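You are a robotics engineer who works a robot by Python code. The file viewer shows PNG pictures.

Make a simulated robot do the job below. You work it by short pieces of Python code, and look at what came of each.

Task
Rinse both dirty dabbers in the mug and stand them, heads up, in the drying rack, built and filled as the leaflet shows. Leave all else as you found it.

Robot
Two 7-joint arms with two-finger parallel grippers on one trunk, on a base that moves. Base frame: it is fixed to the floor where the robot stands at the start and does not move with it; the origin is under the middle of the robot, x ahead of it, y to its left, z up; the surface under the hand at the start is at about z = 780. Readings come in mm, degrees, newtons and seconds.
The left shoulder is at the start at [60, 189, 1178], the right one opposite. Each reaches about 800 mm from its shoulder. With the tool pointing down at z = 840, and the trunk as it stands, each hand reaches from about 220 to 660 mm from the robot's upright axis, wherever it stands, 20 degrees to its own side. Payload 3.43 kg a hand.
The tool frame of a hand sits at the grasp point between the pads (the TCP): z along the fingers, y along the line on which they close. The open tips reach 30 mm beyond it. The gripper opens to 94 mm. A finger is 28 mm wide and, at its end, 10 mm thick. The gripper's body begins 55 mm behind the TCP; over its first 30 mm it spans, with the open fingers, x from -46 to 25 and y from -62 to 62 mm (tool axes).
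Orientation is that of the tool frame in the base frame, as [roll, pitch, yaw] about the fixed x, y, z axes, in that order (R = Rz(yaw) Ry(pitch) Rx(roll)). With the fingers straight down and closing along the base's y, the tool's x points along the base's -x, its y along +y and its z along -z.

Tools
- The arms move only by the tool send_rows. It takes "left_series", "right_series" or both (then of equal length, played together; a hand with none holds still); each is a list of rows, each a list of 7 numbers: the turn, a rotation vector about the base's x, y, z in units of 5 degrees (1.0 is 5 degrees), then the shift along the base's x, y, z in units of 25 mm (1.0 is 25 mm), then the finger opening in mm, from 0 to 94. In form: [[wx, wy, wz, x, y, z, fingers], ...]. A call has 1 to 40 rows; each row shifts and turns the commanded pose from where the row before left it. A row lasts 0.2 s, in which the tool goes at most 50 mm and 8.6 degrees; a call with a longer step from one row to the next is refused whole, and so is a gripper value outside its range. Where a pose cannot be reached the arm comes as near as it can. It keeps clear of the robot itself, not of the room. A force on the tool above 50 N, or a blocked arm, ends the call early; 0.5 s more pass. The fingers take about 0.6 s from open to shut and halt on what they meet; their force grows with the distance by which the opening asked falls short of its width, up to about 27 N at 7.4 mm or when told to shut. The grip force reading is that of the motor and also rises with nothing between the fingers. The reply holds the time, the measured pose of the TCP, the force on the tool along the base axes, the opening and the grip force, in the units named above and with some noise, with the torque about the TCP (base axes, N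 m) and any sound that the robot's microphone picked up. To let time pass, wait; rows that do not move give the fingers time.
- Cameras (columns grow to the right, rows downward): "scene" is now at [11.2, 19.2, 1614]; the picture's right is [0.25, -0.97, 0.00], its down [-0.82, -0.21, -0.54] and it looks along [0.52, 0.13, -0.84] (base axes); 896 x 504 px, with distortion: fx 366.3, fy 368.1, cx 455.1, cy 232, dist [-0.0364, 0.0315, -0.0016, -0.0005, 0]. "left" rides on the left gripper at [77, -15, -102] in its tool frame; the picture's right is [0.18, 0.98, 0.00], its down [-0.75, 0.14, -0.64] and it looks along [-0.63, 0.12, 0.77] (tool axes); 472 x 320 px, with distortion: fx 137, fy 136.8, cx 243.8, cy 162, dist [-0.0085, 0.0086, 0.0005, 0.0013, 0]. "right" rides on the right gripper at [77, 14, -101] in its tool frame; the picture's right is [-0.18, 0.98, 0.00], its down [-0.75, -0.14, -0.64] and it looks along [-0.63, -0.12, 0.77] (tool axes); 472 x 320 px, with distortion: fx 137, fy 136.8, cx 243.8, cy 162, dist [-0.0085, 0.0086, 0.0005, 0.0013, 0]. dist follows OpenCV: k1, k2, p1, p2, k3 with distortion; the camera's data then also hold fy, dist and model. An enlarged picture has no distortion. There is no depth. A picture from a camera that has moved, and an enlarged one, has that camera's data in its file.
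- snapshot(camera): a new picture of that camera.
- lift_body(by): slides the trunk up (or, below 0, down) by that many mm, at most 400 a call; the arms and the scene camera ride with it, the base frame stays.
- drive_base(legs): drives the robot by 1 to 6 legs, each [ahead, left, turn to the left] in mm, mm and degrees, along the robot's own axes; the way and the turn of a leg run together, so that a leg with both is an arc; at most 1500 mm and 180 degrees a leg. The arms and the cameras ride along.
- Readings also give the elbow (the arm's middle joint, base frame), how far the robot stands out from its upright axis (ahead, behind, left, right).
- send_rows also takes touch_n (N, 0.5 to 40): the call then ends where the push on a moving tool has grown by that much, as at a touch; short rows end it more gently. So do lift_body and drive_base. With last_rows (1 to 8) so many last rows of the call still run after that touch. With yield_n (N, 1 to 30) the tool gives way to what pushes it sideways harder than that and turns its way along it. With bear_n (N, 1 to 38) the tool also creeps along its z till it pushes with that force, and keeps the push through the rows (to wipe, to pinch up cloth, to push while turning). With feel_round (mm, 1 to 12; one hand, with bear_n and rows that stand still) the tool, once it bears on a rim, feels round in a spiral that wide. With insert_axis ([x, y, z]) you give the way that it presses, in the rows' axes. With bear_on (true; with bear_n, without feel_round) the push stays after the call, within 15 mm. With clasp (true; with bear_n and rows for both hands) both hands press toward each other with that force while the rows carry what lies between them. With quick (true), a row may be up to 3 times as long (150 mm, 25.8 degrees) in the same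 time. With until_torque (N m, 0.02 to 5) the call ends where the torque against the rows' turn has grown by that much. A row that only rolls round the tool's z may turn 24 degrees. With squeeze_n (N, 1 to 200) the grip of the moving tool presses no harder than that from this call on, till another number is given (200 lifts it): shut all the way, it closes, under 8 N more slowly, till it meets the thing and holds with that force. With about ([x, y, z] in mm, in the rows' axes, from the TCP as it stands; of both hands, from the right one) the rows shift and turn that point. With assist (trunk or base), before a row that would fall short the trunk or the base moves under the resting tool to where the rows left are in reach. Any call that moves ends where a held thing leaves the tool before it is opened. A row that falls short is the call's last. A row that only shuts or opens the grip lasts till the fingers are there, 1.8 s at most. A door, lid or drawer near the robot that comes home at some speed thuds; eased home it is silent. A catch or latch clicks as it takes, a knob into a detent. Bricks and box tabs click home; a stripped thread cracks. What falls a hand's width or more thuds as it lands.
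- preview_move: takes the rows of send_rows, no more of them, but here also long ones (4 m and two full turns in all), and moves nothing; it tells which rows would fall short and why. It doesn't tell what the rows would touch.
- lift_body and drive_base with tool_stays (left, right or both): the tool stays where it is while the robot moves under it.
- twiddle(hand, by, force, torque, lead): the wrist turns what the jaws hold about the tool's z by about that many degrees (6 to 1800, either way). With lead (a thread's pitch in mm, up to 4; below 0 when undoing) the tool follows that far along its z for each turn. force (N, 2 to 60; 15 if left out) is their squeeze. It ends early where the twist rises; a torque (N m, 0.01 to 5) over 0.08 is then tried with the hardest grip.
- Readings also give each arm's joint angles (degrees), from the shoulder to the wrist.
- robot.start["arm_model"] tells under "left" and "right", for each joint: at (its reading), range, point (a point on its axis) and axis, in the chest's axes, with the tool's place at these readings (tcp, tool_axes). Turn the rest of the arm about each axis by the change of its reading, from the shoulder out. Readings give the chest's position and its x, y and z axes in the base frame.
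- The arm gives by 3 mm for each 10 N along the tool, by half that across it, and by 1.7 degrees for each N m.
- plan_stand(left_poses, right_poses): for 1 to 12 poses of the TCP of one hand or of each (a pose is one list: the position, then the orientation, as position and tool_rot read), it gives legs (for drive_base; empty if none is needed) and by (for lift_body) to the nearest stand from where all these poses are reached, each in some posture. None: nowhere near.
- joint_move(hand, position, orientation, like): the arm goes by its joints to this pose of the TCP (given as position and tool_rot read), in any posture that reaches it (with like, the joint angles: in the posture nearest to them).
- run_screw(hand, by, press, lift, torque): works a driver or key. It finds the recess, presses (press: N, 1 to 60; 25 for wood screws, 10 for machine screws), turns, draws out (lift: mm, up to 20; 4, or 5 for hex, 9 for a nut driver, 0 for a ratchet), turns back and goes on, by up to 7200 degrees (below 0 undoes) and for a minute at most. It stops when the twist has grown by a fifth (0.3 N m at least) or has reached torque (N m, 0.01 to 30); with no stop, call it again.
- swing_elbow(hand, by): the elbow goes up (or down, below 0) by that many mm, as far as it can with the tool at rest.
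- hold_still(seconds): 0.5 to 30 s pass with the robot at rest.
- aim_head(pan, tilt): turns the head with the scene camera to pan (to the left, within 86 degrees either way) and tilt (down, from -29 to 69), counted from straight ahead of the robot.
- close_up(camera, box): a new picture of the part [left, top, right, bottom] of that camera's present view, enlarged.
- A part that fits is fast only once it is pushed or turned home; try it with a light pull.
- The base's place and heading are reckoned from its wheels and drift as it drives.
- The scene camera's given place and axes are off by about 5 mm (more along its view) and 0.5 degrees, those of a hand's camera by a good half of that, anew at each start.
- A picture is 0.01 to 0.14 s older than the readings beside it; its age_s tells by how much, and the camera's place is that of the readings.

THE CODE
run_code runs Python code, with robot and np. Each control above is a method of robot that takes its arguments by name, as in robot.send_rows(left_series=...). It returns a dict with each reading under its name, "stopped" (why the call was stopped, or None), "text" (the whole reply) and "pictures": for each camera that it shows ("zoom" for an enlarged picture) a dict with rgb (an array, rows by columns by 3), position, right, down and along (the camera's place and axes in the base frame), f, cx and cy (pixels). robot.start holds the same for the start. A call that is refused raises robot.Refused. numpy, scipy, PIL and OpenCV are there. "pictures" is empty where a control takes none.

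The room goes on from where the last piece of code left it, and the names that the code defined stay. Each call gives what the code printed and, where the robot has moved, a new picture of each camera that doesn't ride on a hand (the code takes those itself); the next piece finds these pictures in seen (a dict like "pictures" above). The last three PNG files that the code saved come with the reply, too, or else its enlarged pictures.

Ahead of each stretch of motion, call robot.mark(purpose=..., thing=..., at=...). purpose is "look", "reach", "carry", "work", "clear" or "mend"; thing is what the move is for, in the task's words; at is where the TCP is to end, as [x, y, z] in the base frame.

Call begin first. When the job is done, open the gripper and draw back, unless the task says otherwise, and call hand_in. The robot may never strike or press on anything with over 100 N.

Request:
begin()

```text
The code runs in /workdir/runs/start0.
time_s: 0.0
left_position: [333.0, 290.7, 935.7]
left_tool_rot: [180.0, -0.1, -179.9]
left_wrist_force: [0.1, -0.1, -0.7]
left_ft_torque: [-0.03, -0.04, -0.01]
left_width: 94.2
left_gripper_force: 0.0
left_joint angles: [20.5, 13.5, 41.6, 109.9, 0.0, 14.9, -20.5]
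left_elbow: [234.4, 252.6, 1395.7]
right_position: [351.3, 10.2, 954.9]
right_tool_rot: [-179.8, -0.1, 180.0]
right_wrist_force: [0.6, -0.5, 0.3]
right_ft_torque: [0.02, 0.01, -0.02]
right_width: 93.8
right_gripper_force: 0.0
right_joint angles: [-34.4, 26.2, 23.6, 107.5, 0.0, 22.7, 34.5]
right_elbow: [236.0, -69.0, 1394.7]
trunk travel left (down, up): [-750.0, 240.0]
robot x, y, heading: [0.7, 2.3, 0.3]
stands out: [404.0, 230.0, 353.0, 279.0]
chest position: [0.8, -0.7, 1177.4]
chest axes: [[1.0, 0.0, -0.0013], [0.0, 1.0, -0.0009], [0.0013, 0.0009, 1.0]]
head pan, tilt: [14.3, 57.5]
at 0 s; pictures: scene
```

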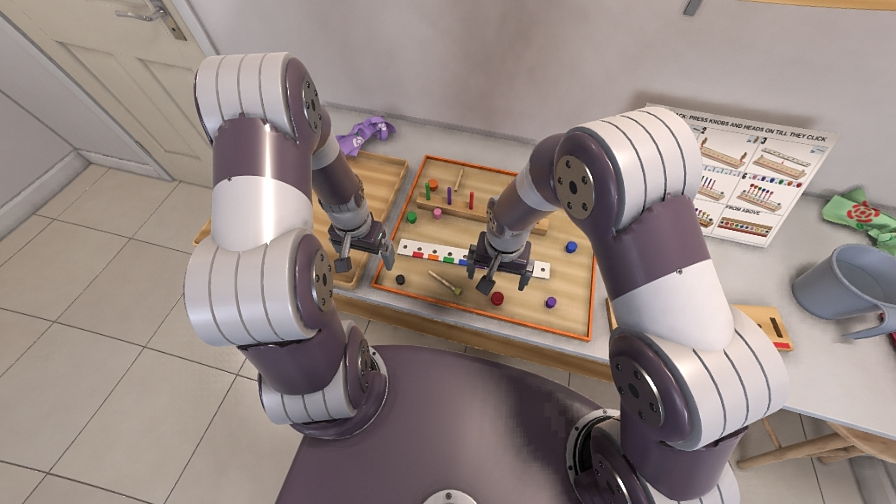

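```python
from PIL import Image
import cv2
print(robot.start.keys())
print(robot.start['arm_model'])
def save(p,name,scale=1):
    im=Image.fromarray(p['rgb'])
    if scale!=1: im=im.resize((int(im.width*scale),int(im.height*scale)),Image.LANCZOS)
    im.save(name)
r=robot.close_up(camera='scene',box=[660,95,850,255]);save(r['pictures']['zoom'],'a.png');print({k:v for k,v in r['pictures']['zoom'].items() if k!='rgb'}, r['pictures']['zoom']['rgb'].shape)
r=robot.close_up(camera='scene',box=[360,140,620,350]);save(r['pictures']['zoom'],'b.png')
r=robot.snapshot(camera='right');save(r['pictures']['right'],'c.png',2);print({k:v for k,v in r['pictures']['right'].items() if k!='rgb'})
```

```text
dict_keys(['stopped', 'text', 'time_s', 'left_position', 'left_tool_rot', 'left_wrist_force', 'left_ft_torque', 'left_width', 'left_gripper_force', 'left_joint angles', 'left_elbow', 'right_position', 'right_tool_rot', 'right_wrist_force', 'right_ft_torque', 'right_width', 'right_gripper_force', 'right_joint angles', 'right_elbow', 'trunk travel left (down, up)', 'robot x, y, heading', 'stands out', 'chest position', 'chest axes', 'head pan, tilt', 'pictures', 'arm_model'])
{'left': {'at': [20.46, 13.52, 41.62, 109.94, 0.01, 14.91, -20.48], 'range': [[-129.0, 129.0], [-18.0, 155.0], [-26.0, 95.0], [2.0, 147.0], [-164.0, 164.0], [-115.0, 55.0], [-172.0, 172.0]], 'point': [[58.6, 187.8, -99.3], [58.5, 187.7, 0.7], [93.1, 200.6, 155.1], [233.6, 253.0, 217.6], [286.0, 272.5, 143.0], [330.6, 289.3, -34.7], [330.7, 289.3, -104.7]], 'axis': [[-0.0013, -0.0009, 1.0], [-0.3496, 0.9369, 0.0004], [-0.3496, 0.9369, 0.0004], [-0.3496, 0.9369, 0.0004], [-0.2426, -0.091, 0.9659], [-0.3498, 0.9368, 0.0004], [-0.0016, -0.001, 1.0]], 'slides': [False, False, False, False, False, False, False], 'tcp':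 [330.9, 289.5, -239.7], 'tool_axes': [[-1.0, 0.0001, -0.0016], [0.0001, 1.0, 0.001], [0.0016, 0.001, -1.0]]}, 'right': {'at': [-34.45, 26.21, 23.61, 107.48, -0.03, 22.68, 34.47], 'range': [[-129.0, 129.0], [-18.0, 155.0], [-26.0, 95.0], [2.0, 147.0], [-164.0, 164.0], [-115.0, 55.0], [-172.0, 172.0]], 'point': [[58.6, -189.8, -99.7], [58.5, -189.9, 0.3], [116.1, -150.4, 142.9], [234.5, -69.2, 219.0], [288.5, -32.2, 152.7], [347.3, 8.1, -16.9], [347.4, 8.2, -86.9]], 'axis': [[0.0013, 0.0009, -1.0], [-0.5657, 0.8246, 0.0], [-0.5657, 0.8246, 0.0], [-0.5657, 0.8246, 0.0], [0.3194, 0.2191, -0.9219], [-0.566, 0.8244, -0.0001], [0.0016, 0.0009, -1.0]], 'slides': [False, False, False, False, False, False, False], 'tcp': [347.6, 8.3, -221.9], 'tool_axes': [[-1.0, 0.0, -0.0016], [0.0, 1.0, 0.0009], [0.0016, 0.0009, -1.0]]}}
{'position': array([  11.2,   19.2, 1614. ]), 'right': array([ 2.473e-01, -9.689e-01,  6.000e-04]), 'down': array([-0.8182, -0.2092, -0.5356]), 'along': array([ 0.5191,  0.132 , -0.8445]), 'f': 1151.0, 'cx': -498.3, 'cy': 431.4, 'age_s': 0.077} (506, 896, 3)
{'position': array([ 273.3,   26. , 1055.8]), 'right': array([ 0.1861,  0.9825, -0.0018]), 'down': array([ 0.7542, -0.1416,  0.6411]), 'along': array([ 0.6297, -0.1207, -0.7674]), 'f': 137.0, 'cx': 243.8, 'cy': 162.0, 'fy': 136.8, 'dist': array([-0.0085,  0.0086,  0.0005,  0.0013,  0.    ]), 'model': 'radial', 'age_s': 0.098}
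at 0 s; pictures: a.png, b.png, c.png
```

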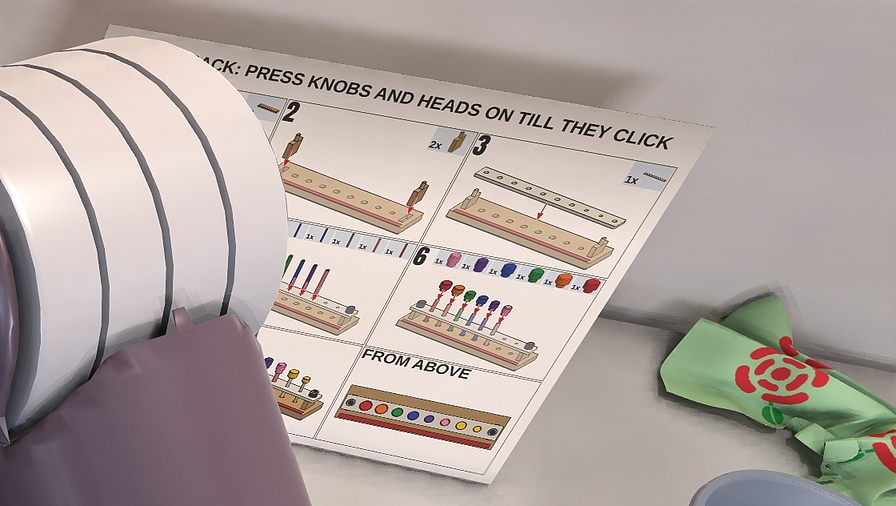

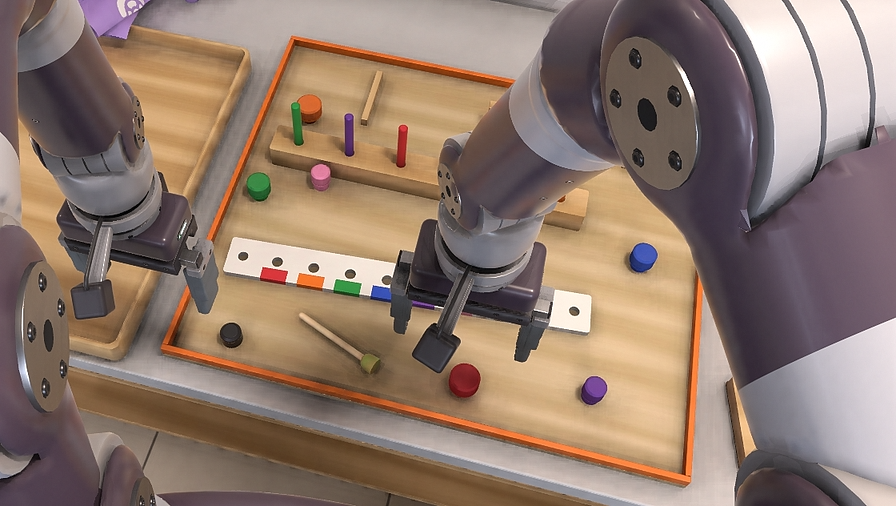

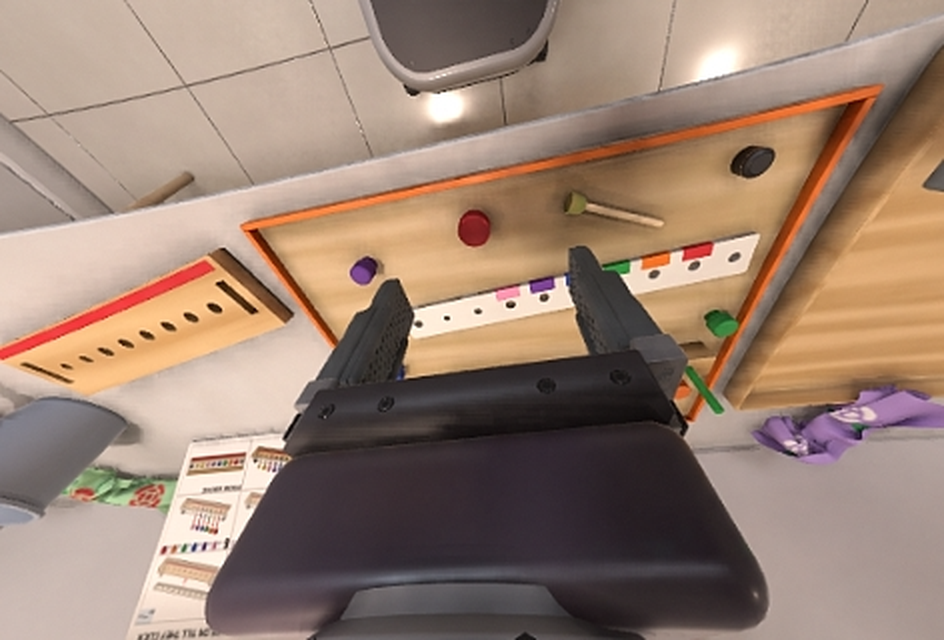

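```python
r=robot.snapshot(camera='left');save(r['pictures']['left'],'a.png',2)
r=robot.close_up(camera='right',box=[0,100,180,320]);save(r['pictures']['zoom'],'b.png')
r=robot.close_up(camera='scene',box=[690,200,896,400]);save(r['pictures']['zoom'],'c.png')
```

```text
at 0 s; pictures: a.png, b.png, c.png
```

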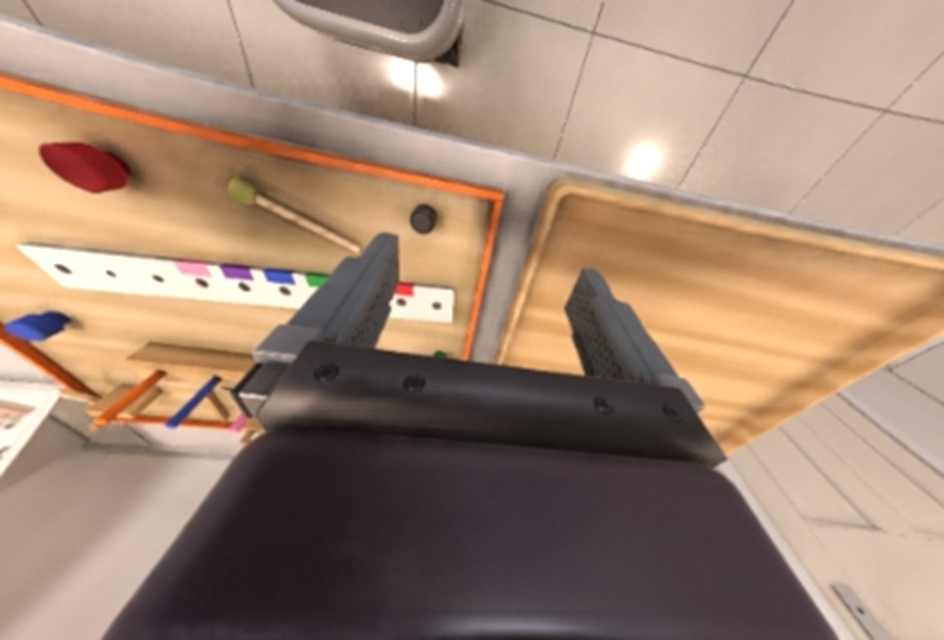

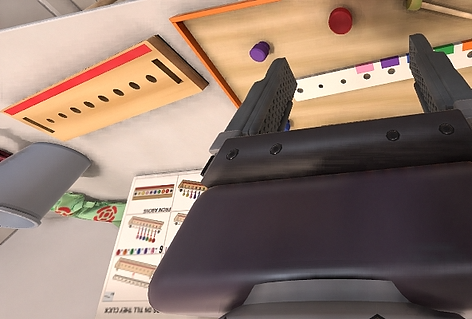

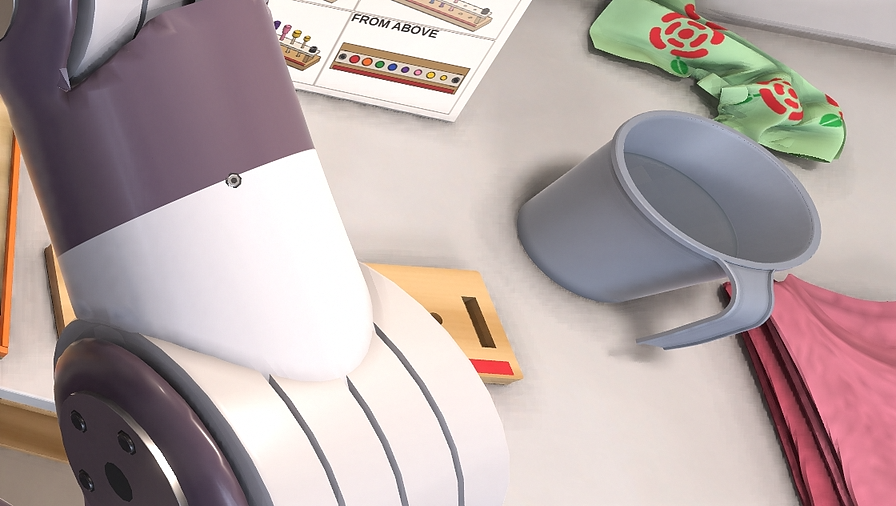

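```python
from scipy.spatial.transform import Rotation as Rot
np.set_printoptions(precision=1,suppress=True,linewidth=160)
def ray(p,u,v):
    fy=p.get('fy',p['f'])
    if 'dist' in p and p['dist'] is not None:
        K=np.array([[p['f'],0,p['cx']],[0,fy,p['cy']],[0,0,1.]])
        x,y=cv2.undistortPoints(np.array([[[u,v]]],float),K,np.array(p['dist'],float))[0,0]
    else:
        x,y=(u-p['cx'])/p['f'],(v-p['cy'])/fy
    d=np.array(p['right'])*x+np.array(p['down'])*y+np.array(p['along'])
    return np.array(p['position'],float),d/np.linalg.norm(d)
def onz(p,u,v,z):
    o,d=ray(p,u,v);return o+d*(z-o[2])/d[2]
def proj(p,X):
    X=np.atleast_2d(np.array(X,float))-p['position']
    c=np.stack([X@p['right'],X@p['down'],X@p['along']],1)
    x=c[:,0]/c[:,2];y=c[:,1]/c[:,2]
    if 'dist' in p and p['dist'] is not None:
        k1,k2,p1,p2,k3=p['dist'];r2=x*x+y*y;f=1+k1*r2+k2*r2*r2
        x,y=x*f+2*p1*x*y+p2*(r2+2*x*x),y*f+p1*(r2+2*y*y)+2*p2*x*y
    return np.stack([x*p['f']+p['cx'],y*p.get('fy',p['f'])+p['cy']],1).squeeze()
def tri(*obs):
    A=np.zeros((3,3));b=np.zeros(3);rs=[]
    for p,u,v in obs:
        o,d=ray(p,u,v);M=np.eye(3)-np.outer(d,d);A+=M;b+=M@o;rs.append((o,M))
    X=np.linalg.solve(A,b);return X,[round(float(np.linalg.norm(M@(X-o))),1) for o,M in rs]
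S0=robot.start['pictures']['scene']
R0=robot.snapshot(camera='right')['pictures']['right'];L0=robot.snapshot(camera='left')['pictures']['left']
for n,(u,v) in dict(trayFL=(373,286),trayFR=(590,341),trayBL=(427,156),leafBR=(766,247),mugbot=(820,295),baseR=(793,349),baseL=(610,330),red=(497,299),knob=(400,280),holder=(440,210)).items():
    print(n,onz(S0,u,v,780))
print(tri((S0,373,286),(R0,440,43),(L0,252,97)))
print(tri((S0,590,341),(R0,121,113)))
for u,v in [(221,249),(293,318),(85,393),(0,352)]: print(onz(R0,u/2,v/2,790))
```

```text
trayFL [321.  307.2 780. ]
trayFR [ 315.5 -221.9  780. ]
trayBL [771.6 302.8 780. ]
leafBR [ 681.6 -662.6  780. ]
mugbot [ 567.3 -760.   780. ]
baseR [ 409.8 -667.2  780. ]
baseL [ 352.6 -265.7  780. ]
red [363.6   3.9 780. ]
knob [353.1 247.7 780. ]
holder [583.7 208.5 780. ]
(array([319.9, 303. , 786.4]), [2.3, 5.5, 4.6])
(array([ 316.9, -219.8,  794.9]), [6.6, 6.6])
[ 341.1 -267.8  790. ]
[ 436.8 -252.9  790. ]
[ 512.8 -664.7  790. ]
[ 418.9 -659.7  790. ]
at 0 s; pictures: none, as the robot has not moved
```

```python
RD=np.diag([-1.,1,-1])
def Rz(a): return Rot.from_euler('z',a,degrees=True).as_matrix()
def Ry(a): return Rot.from_euler('y',a,degrees=True).as_matrix()
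def Rx(a): return Rot.from_euler('x',a,degrees=True).as_matrix()
def down(yaw=0): return Rz(yaw)@RD
def rpy2R(r): return Rot.from_euler('xyz',r,degrees=True).as_matrix()
def R2rpy(R): return Rot.from_matrix(R).as_euler('xyz',degrees=True)
ST={'last':robot.start}
FING={'left':94.,'right':94.}
def upd(r):
    if 'left_position' in r: ST['last']=r
    return r
def pose(h):
    r=ST['last'];return np.array(r[h+'_position'],float),rpy2R(r[h+'_tool_rot'])
def show(r,hs=('left','right')):
    print('t',r.get('time_s'),'stopped:',r.get('stopped'))
    for h in hs:
        print(' ',h,r[h+'_position'],r[h+'_tool_rot'],'F',r[h+'_wrist_force'],'T',r[h+'_ft_torque'],'w',r[h+'_width'],'g',r[h+'_gripper_force'],'J',r[h+'_joint angles'])
    for l in r['text'].split('\n'):
        k=l.split(':')[0]
        if not (k.startswith('left_') or k.startswith('right_') or k in('time_s','chest axes','stands out','head pan, tilt','trunk travel left (down, up)','chest position','robot x, y, heading')): print('  >',l)
def plan(h,wps,v=40,w=7.5,blend=0,start=None,n=None,ease=True):
    """wps: list of (pos,R,fingers); None keeps. smooth path through them"""
    p,R=pose(h) if start is None else start
    f=FING[h];P=[p];Rs=[R];F=[f]
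    for wp in wps:
        q,Q,g=(list(wp)+[None,None])[:3]
        P.append(np.array(q,float) if q is not None else P[-1]);Rs.append(Q if Q is not None else Rs[-1]);F.append(g if g is not None else F[-1])
    L=[max(np.linalg.norm(P[i+1]-P[i])/v,np.degrees(Rot.from_matrix(Rs[i+1]@Rs[i].T).magnitude())/w,1e-3) for i in range(len(P)-1)]
    T=np.concatenate([[0],np.cumsum(L)]);tot=T[-1]
    def at(s):
        s=min(max(s,0),tot);i=min(np.searchsorted(T,s,side='right')-1,len(L)-1);a=(s-T[i])/L[i]
        rv=Rot.from_matrix(Rs[i+1]@Rs[i].T).as_rotvec()
        return P[i]+a*(P[i+1]-P[i]),Rot.from_rotvec(rv*a).as_matrix()@Rs[i],F[i]+a*(F[i+1]-F[i])
    if n is None: n=max(1,int(np.ceil(tot+(1.5 if ease else 0))))
    wt=np.ones(n)
    if ease and n>=4: wt[0]=.5;wt[-1]=.3;wt[-2]=.7
    ss=np.cumsum(wt)/wt.sum()*tot
    rows=[];pp,RR=p,R
    for k,s in enumerate(ss):
        q,Q,g=at(s)
        if blend>0 and k<n-1:
            b=min(blend,s,tot-s);q=np.mean([at(s+d)[0] for d in np.linspace(-b,b,9)],0)
        rows.append(list(np.degrees(Rot.from_matrix(Q@RR.T).as_rotvec())/5)+list((q-pp)/25)+[float(np.clip(g,0,94))]);pp,RR=q,Q
    return [[float(x) for x in r] for r in rows]
def send(h,rows,quiet=False,**kw):
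    r=upd(robot.send_rows(**{h+'_series':rows},**kw));FING[h]=rows[-1][6]
    if not quiet: show(r,(h,))
    return r
def go(h,wps,v=40,w=7.5,blend=0.8,still=0,quiet=False,ease=True,**kw):
    rows=plan(h,wps,v,w,blend,ease=ease);rows+=[[0]*6+[rows[-1][6]]]*still
    return send(h,rows,quiet,**kw)
def go2(wl,wr,v=40,w=7.5,blend=0.8,**kw):
    n=max(len(plan('left',wl,v,w)),len(plan('right',wr,v,w)))
    a=plan('left',wl,v,w,blend,n=n);b=plan('right',wr,v,w,blend,n=n)
    r=upd(robot.send_rows(left_series=a,right_series=b,**kw));FING['left']=a[-1][6];FING['right']=b[-1][6];show(r);return r
def prev(h,wps,**k):
    print(robot.preview_move(**{h+'_series':plan(h,wps,**k)})['text'])
def snap(c): return robot.snapshot(camera=c)['pictures'][c]
def zoom(c,box): return robot.close_up(camera=c,box=[float(x) for x in box])['pictures']['zoom']
prev('right',[([250,-480,1000],down(-20))])
prev('right',[([200,-500,1000],down(-20))])
```

```text
every row is in reach
every row is in reach
at 0 s; pictures: scene
```

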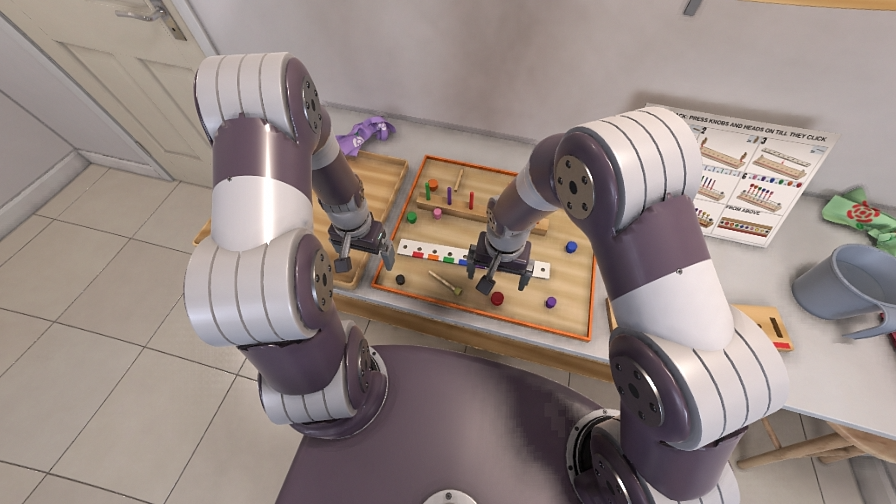

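```python
robot.mark(purpose='look',thing='leaflet and rack parts',at=[280,-470,970])
go('right',[([330,-230,975],None),([280,-470,970],down(0))])
r=upd(robot.aim_head(pan=-15,tilt=50))
S1=snap('scene');R1=snap('right');save(R1,'a.png',2)
```

```text
t 3.8 stopped: None
  right [279.2, -470.6, 966.5] [179.7, 0.2, -179.9] F [-0.6, -0.2, 0.5] T [-0.02, 0.02, 0.01] w 93.8 g 0.1 J [52.4, 24.7, 23.5, 106.2, 0.6, 25.6, -53.1]
  > right joints allow a turn about the tool's z of: [220.0, -120.0]
at 5 s; pictures: scene, a.png
```

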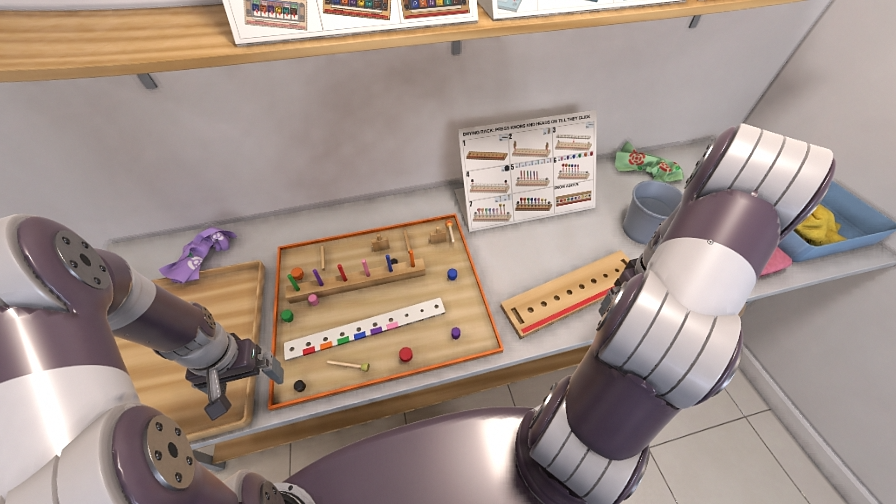

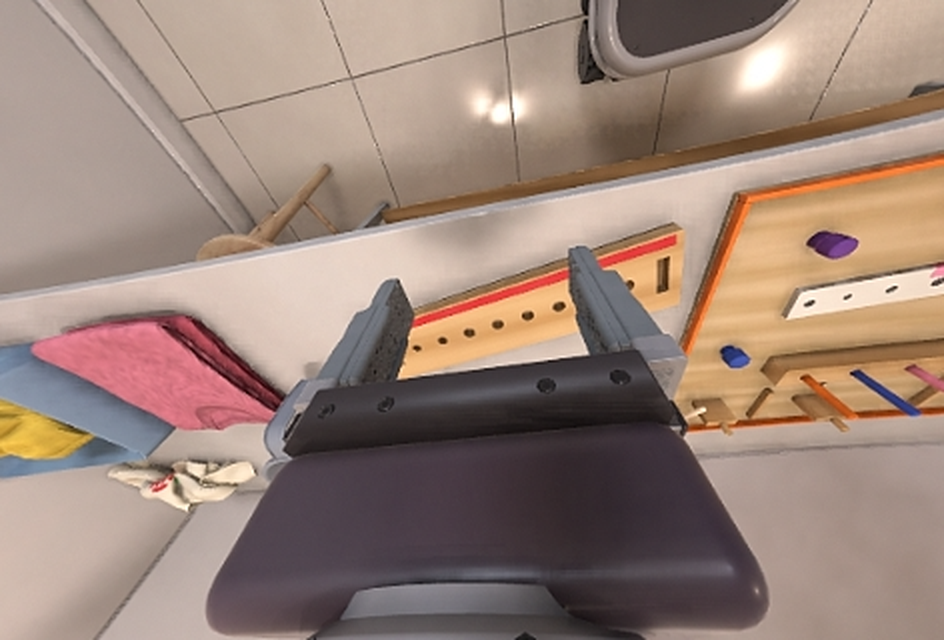

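```python
z=zoom('scene',[450,105,610,235]);save(z,'a.png',1.5)
z=zoom('scene',[455,108,605,170]);save(z,'b.png',1.5)
z=zoom('scene',[455,155,605,235]);save(z,'c.png',1.5)
```

```text
at 5 s; pictures: a.png, b.png, c.png
```

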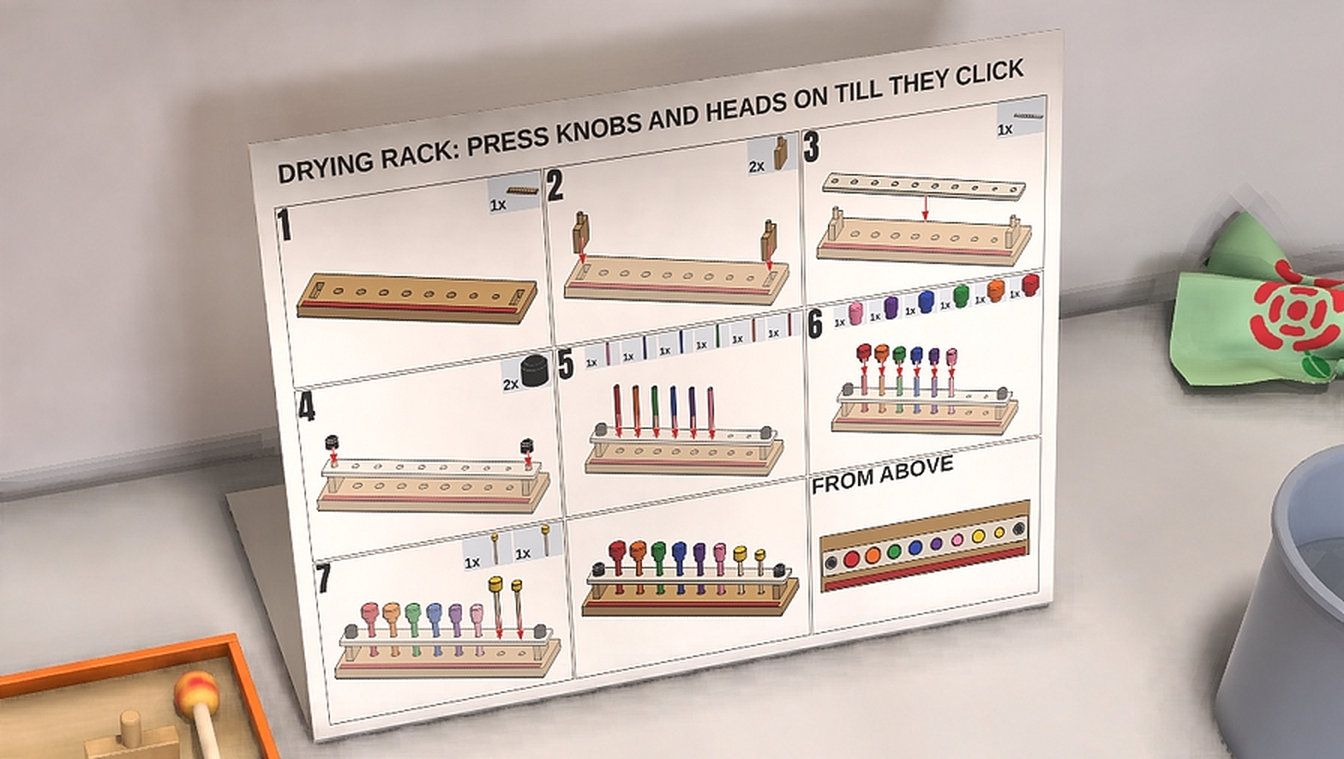

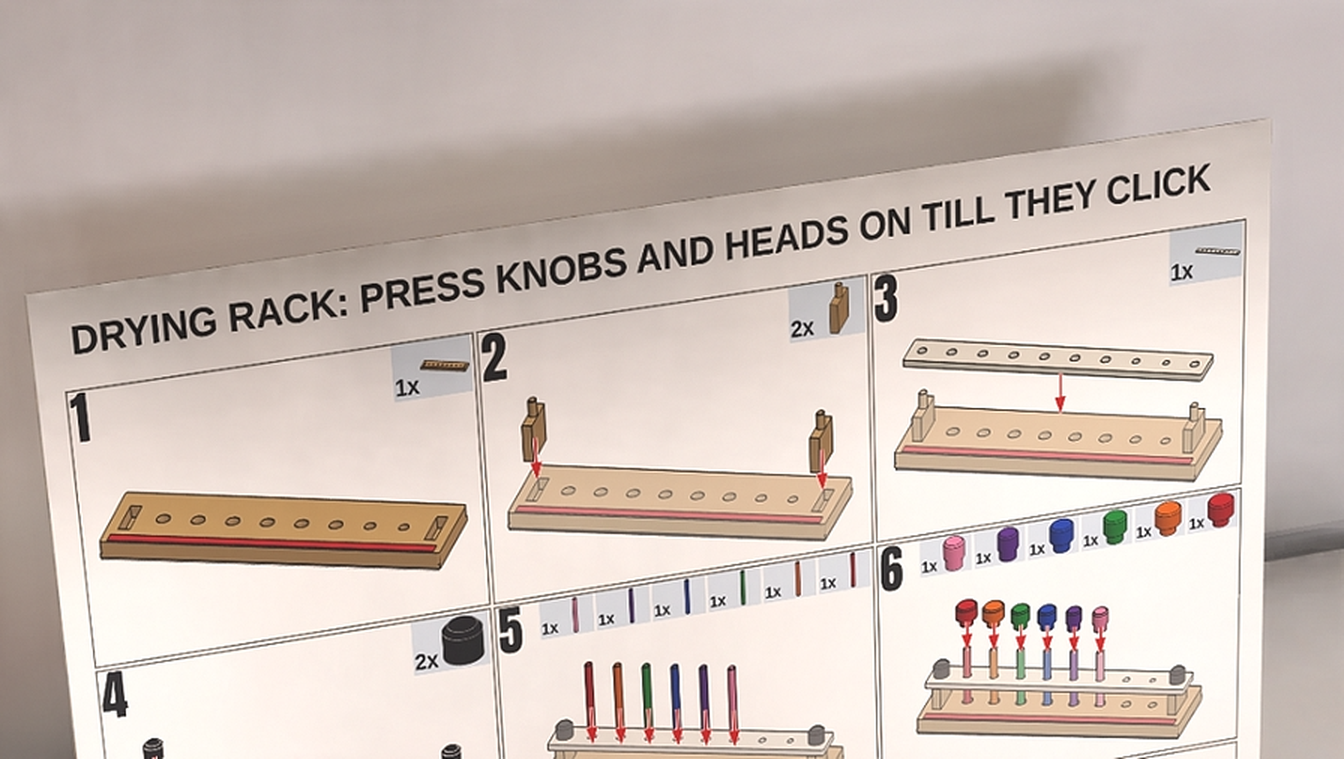

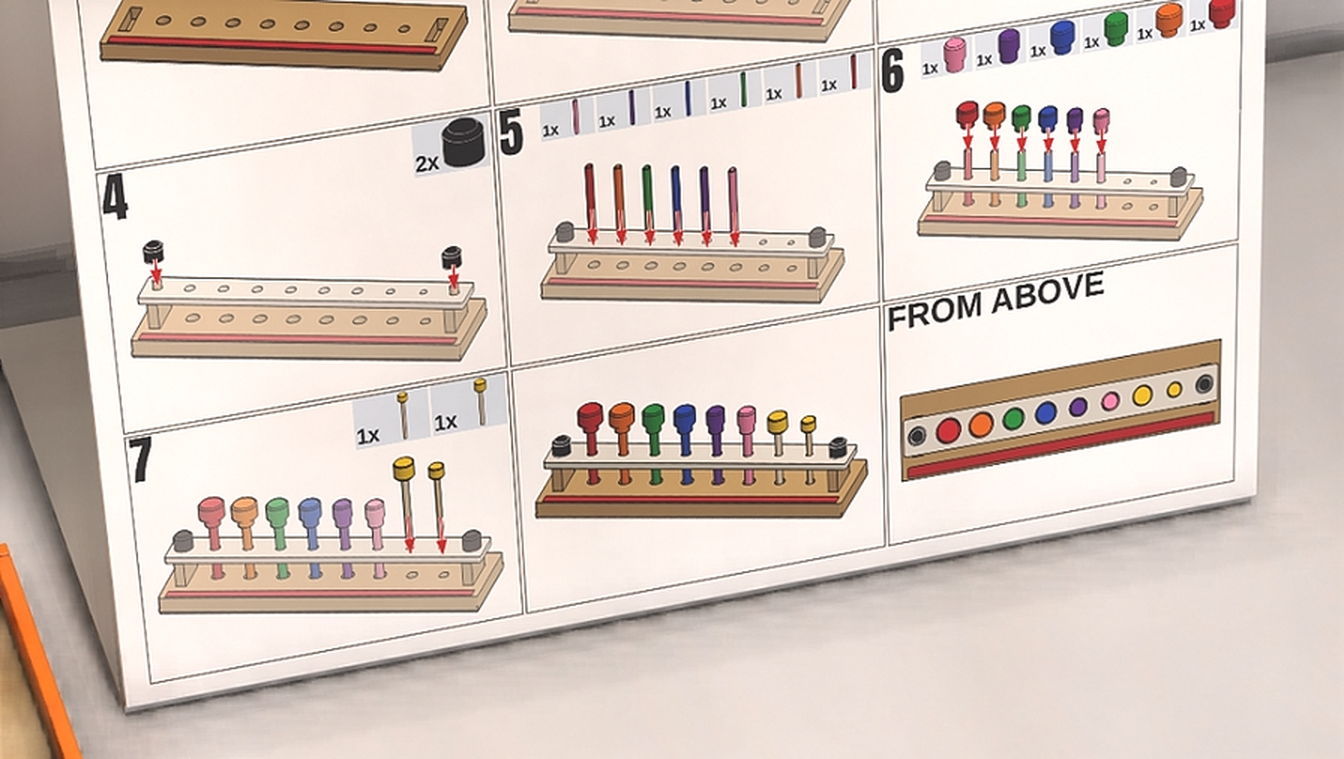

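```python
z=zoom('scene',[260,205,510,415]);save(z,'a.png',1.5)
Z1a=zoom('scene',[350,210,500,295]);save(Z1a,'b.png',1.5)
Z1b=zoom('scene',[265,235,415,320]);save(Z1b,'c.png',1.5)
```

```text
at 5 s; pictures: a.png, b.png, c.png
```

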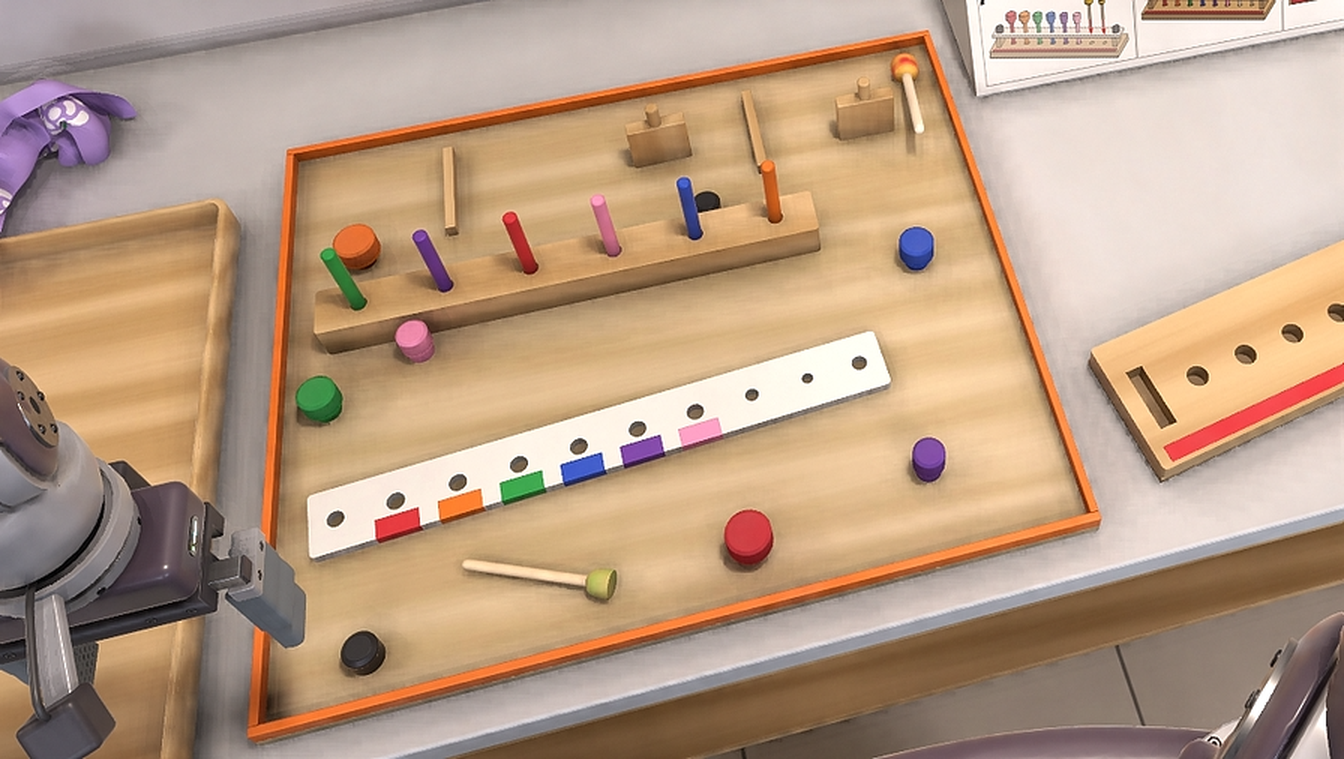

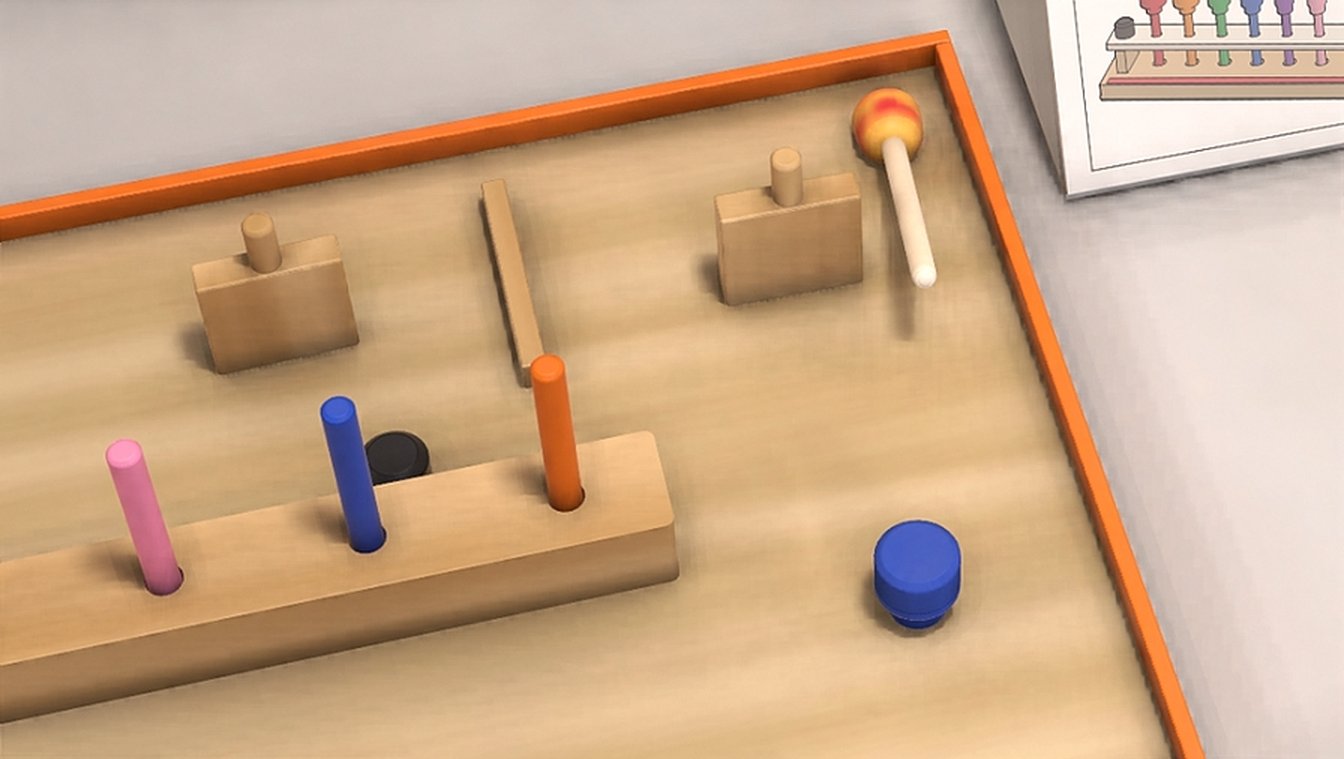

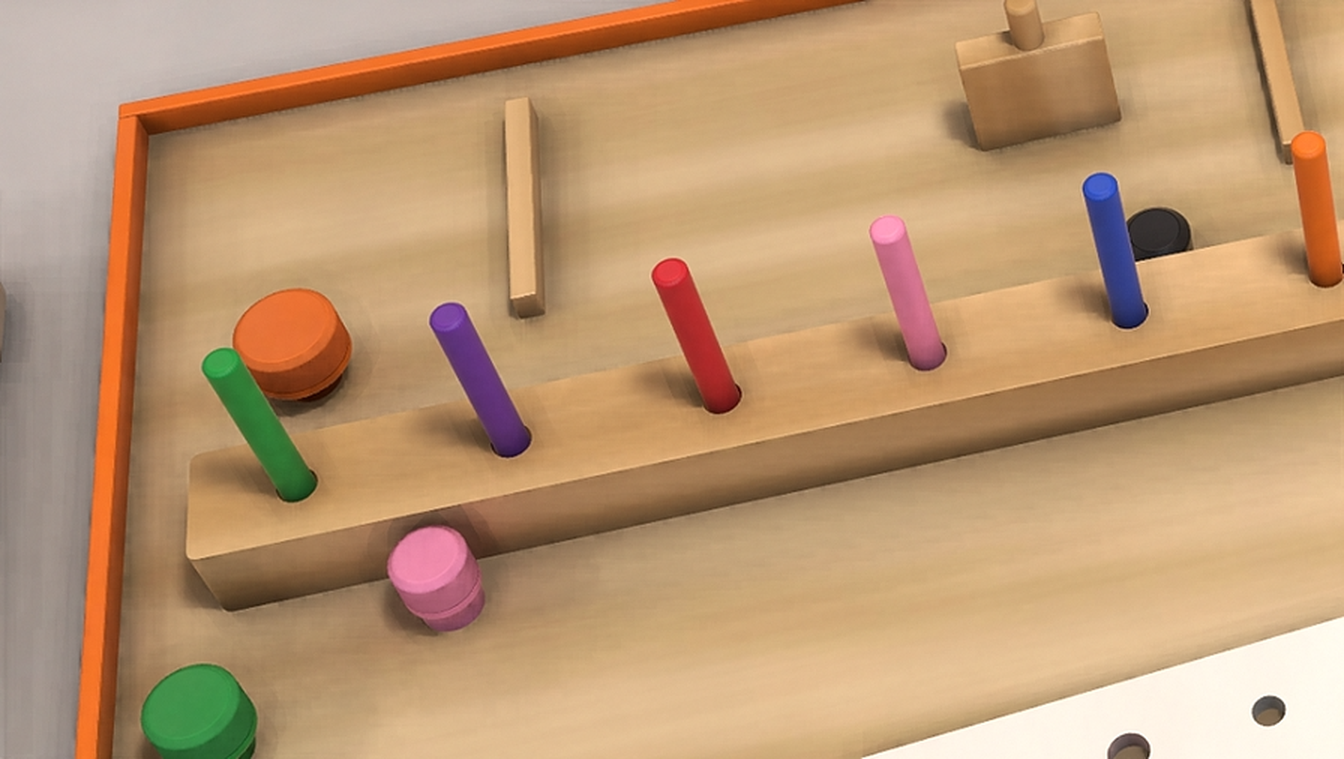

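```python
Z1c=zoom('scene',[270,315,420,400]);save(Z1c,'a.png',1.5)
Z1d=zoom('scene',[490,245,650,340]);save(Z1d,'b.png',1.5)
z=zoom('scene',[210,0,680,100]);save(z,'c.png',1.5)
```

```text
at 5 s; pictures: a.png, b.png, c.png
```

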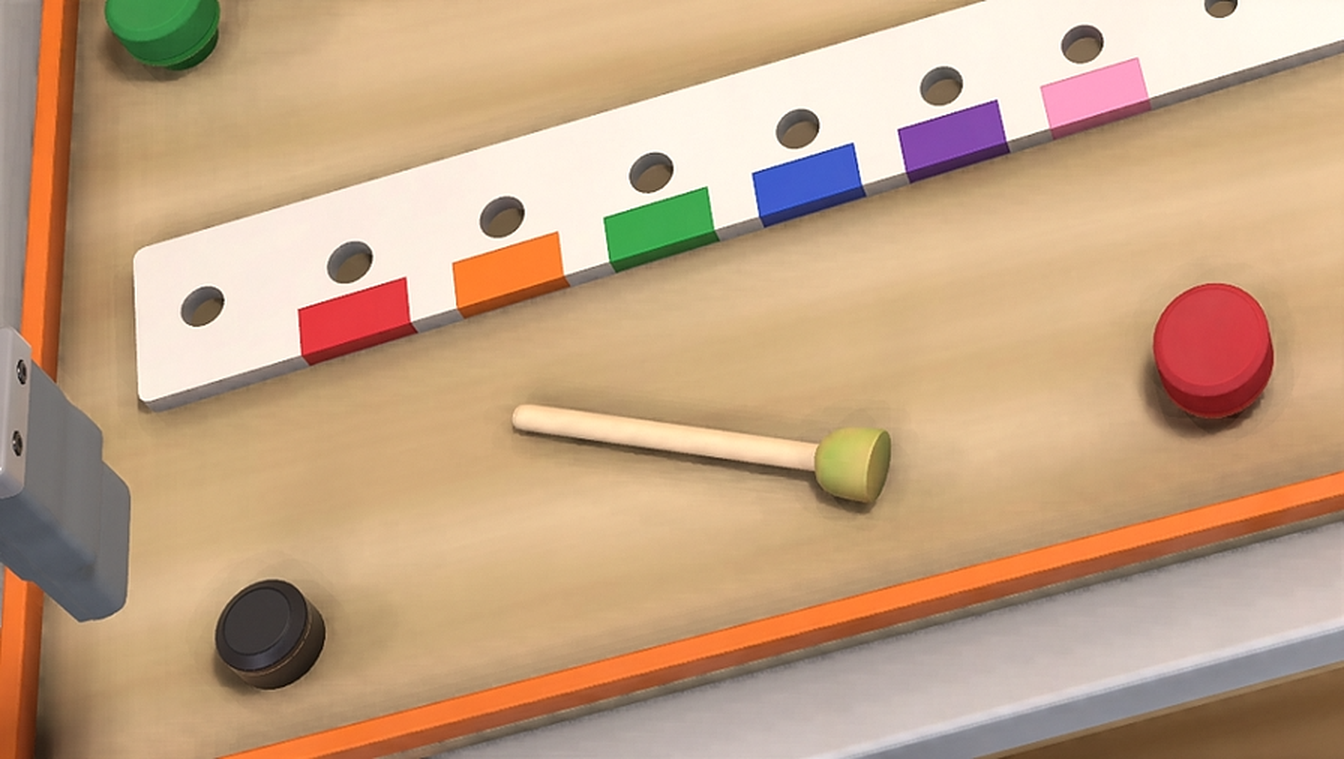

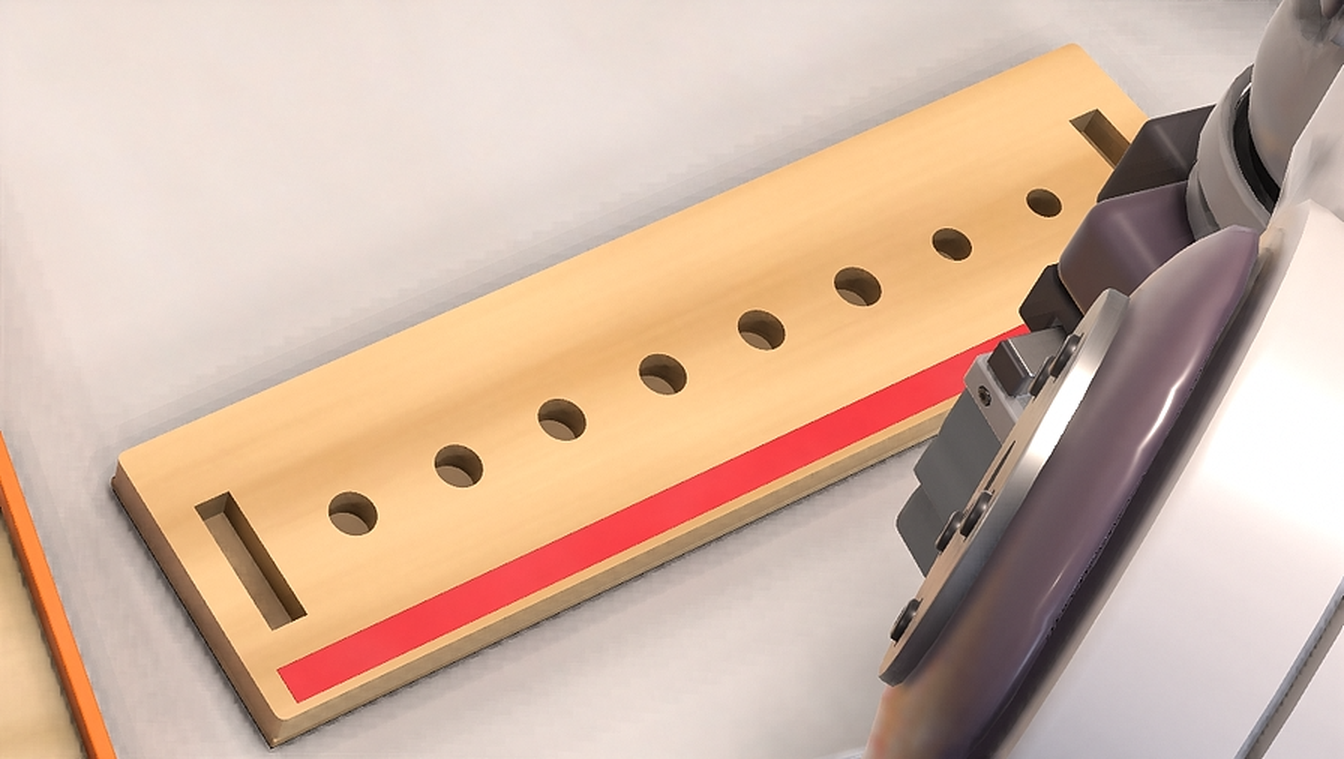

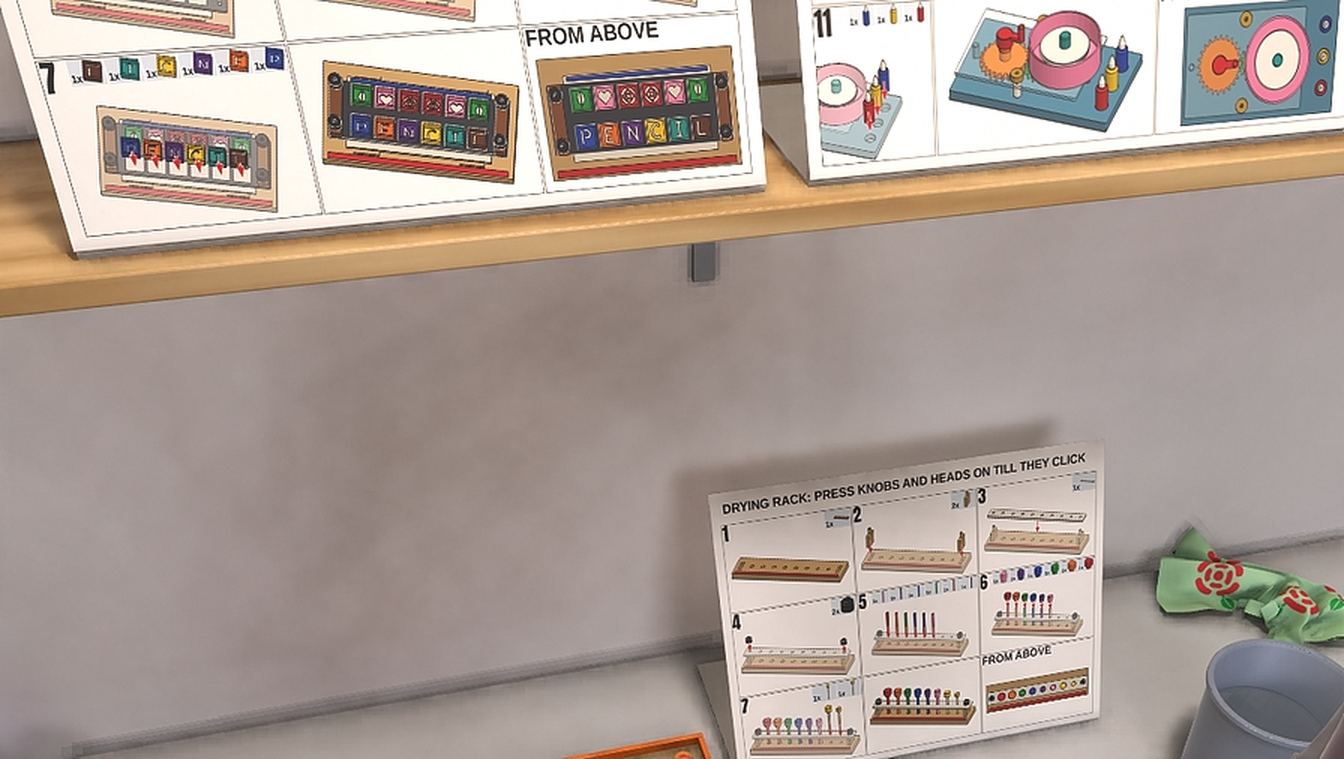

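```python
from PIL import ImageDraw
for i in range(4):
    p=snap('right');q=snap('scene');print(p['position'],np.array(p['along'])*1000,q['position'],np.array(q['along'])*1000)
def ortho(p,cx,cy,z,hx,hy=None,res=0.5):
    hy=hy or hx
    xs=np.arange(cx+hx,cx-hx-1e-6,-res);ys=np.arange(cy+hy,cy-hy-1e-6,-res)
    X,Y=np.meshgrid(xs,ys,indexing='ij')
    uv=proj(p,np.stack([X.ravel(),Y.ravel(),np.full(X.size,float(z))],1)).reshape(X.shape+(2,)).astype(np.float32)
    return cv2.remap(p['rgb'],uv[...,0],uv[...,1],cv2.INTER_CUBIC),xs,ys
def orthoimg(p,cx,cy,z,hx,hy=None,res=0.5,grid=50,marks=()):
    im,xs,ys=ortho(p,cx,cy,z,hx,hy,res);I=Image.fromarray(im);d=ImageDraw.Draw(I,'RGBA')
    if grid:
        for x in np.arange(np.ceil(xs[-1]/grid)*grid,xs[0],grid):
            v=(xs[0]-x)/res;d.line([(0,v),(I.width,v)],fill=(0,255,255,70));d.text((2,v),str(int(x)),fill=(0,0,255))
        for y in np.arange(np.ceil(ys[-1]/grid)*grid,ys[0],grid):
            u=(ys[0]-y)/res;d.line([(u,0),(u,I.height)],fill=(0,255,255,70));d.text((u+2,2),str(int(y)),fill=(0,0,255))
    for m in marks:
        u=(ys[0]-m[1])/res;v=(xs[0]-m[0])/res;r=(m[2] if len(m)>2 else 1)/res
        d.ellipse([u-r,v-r,u+r,v+r],outline=(0,255,0,255))
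    return I
Zt=zoom('scene',[260,205,510,415])
orthoimg(Zt,550,40,785,260,290,0.5).save('a.png')
Zr=zoom('scene',[440,150,760,345])
orthoimg(Zr,540,-560,800,260,330,0.5).save('b.png')
Zm=zoom('scene',[600,165,720,255]);save(Zm,'c.png')
```

```text
[ 201.8 -456.4 1069. ] [ 633.7 -114.7 -765. ] [  18.4  -21.3 1624. ] [ 621.6 -165.3 -765.7]
[ 201.8 -456.4 1069. ] [ 633.7 -114.7 -765. ] [  18.4  -21.3 1624. ] [ 621.6 -165.3 -765.7]
[ 201.8 -456.4 1069. ] [ 633.7 -114.7 -765. ] [  18.4  -21.3 1624. ] [ 621.6 -165.3 -765.7]
[ 201.8 -456.4 1069. ] [ 633.7 -114.7 -765. ] [  18.4  -21.3 1624. ] [ 621.6 -165.3 -765.7]
at 5 s; pictures: a.png, b.png, c.png
```

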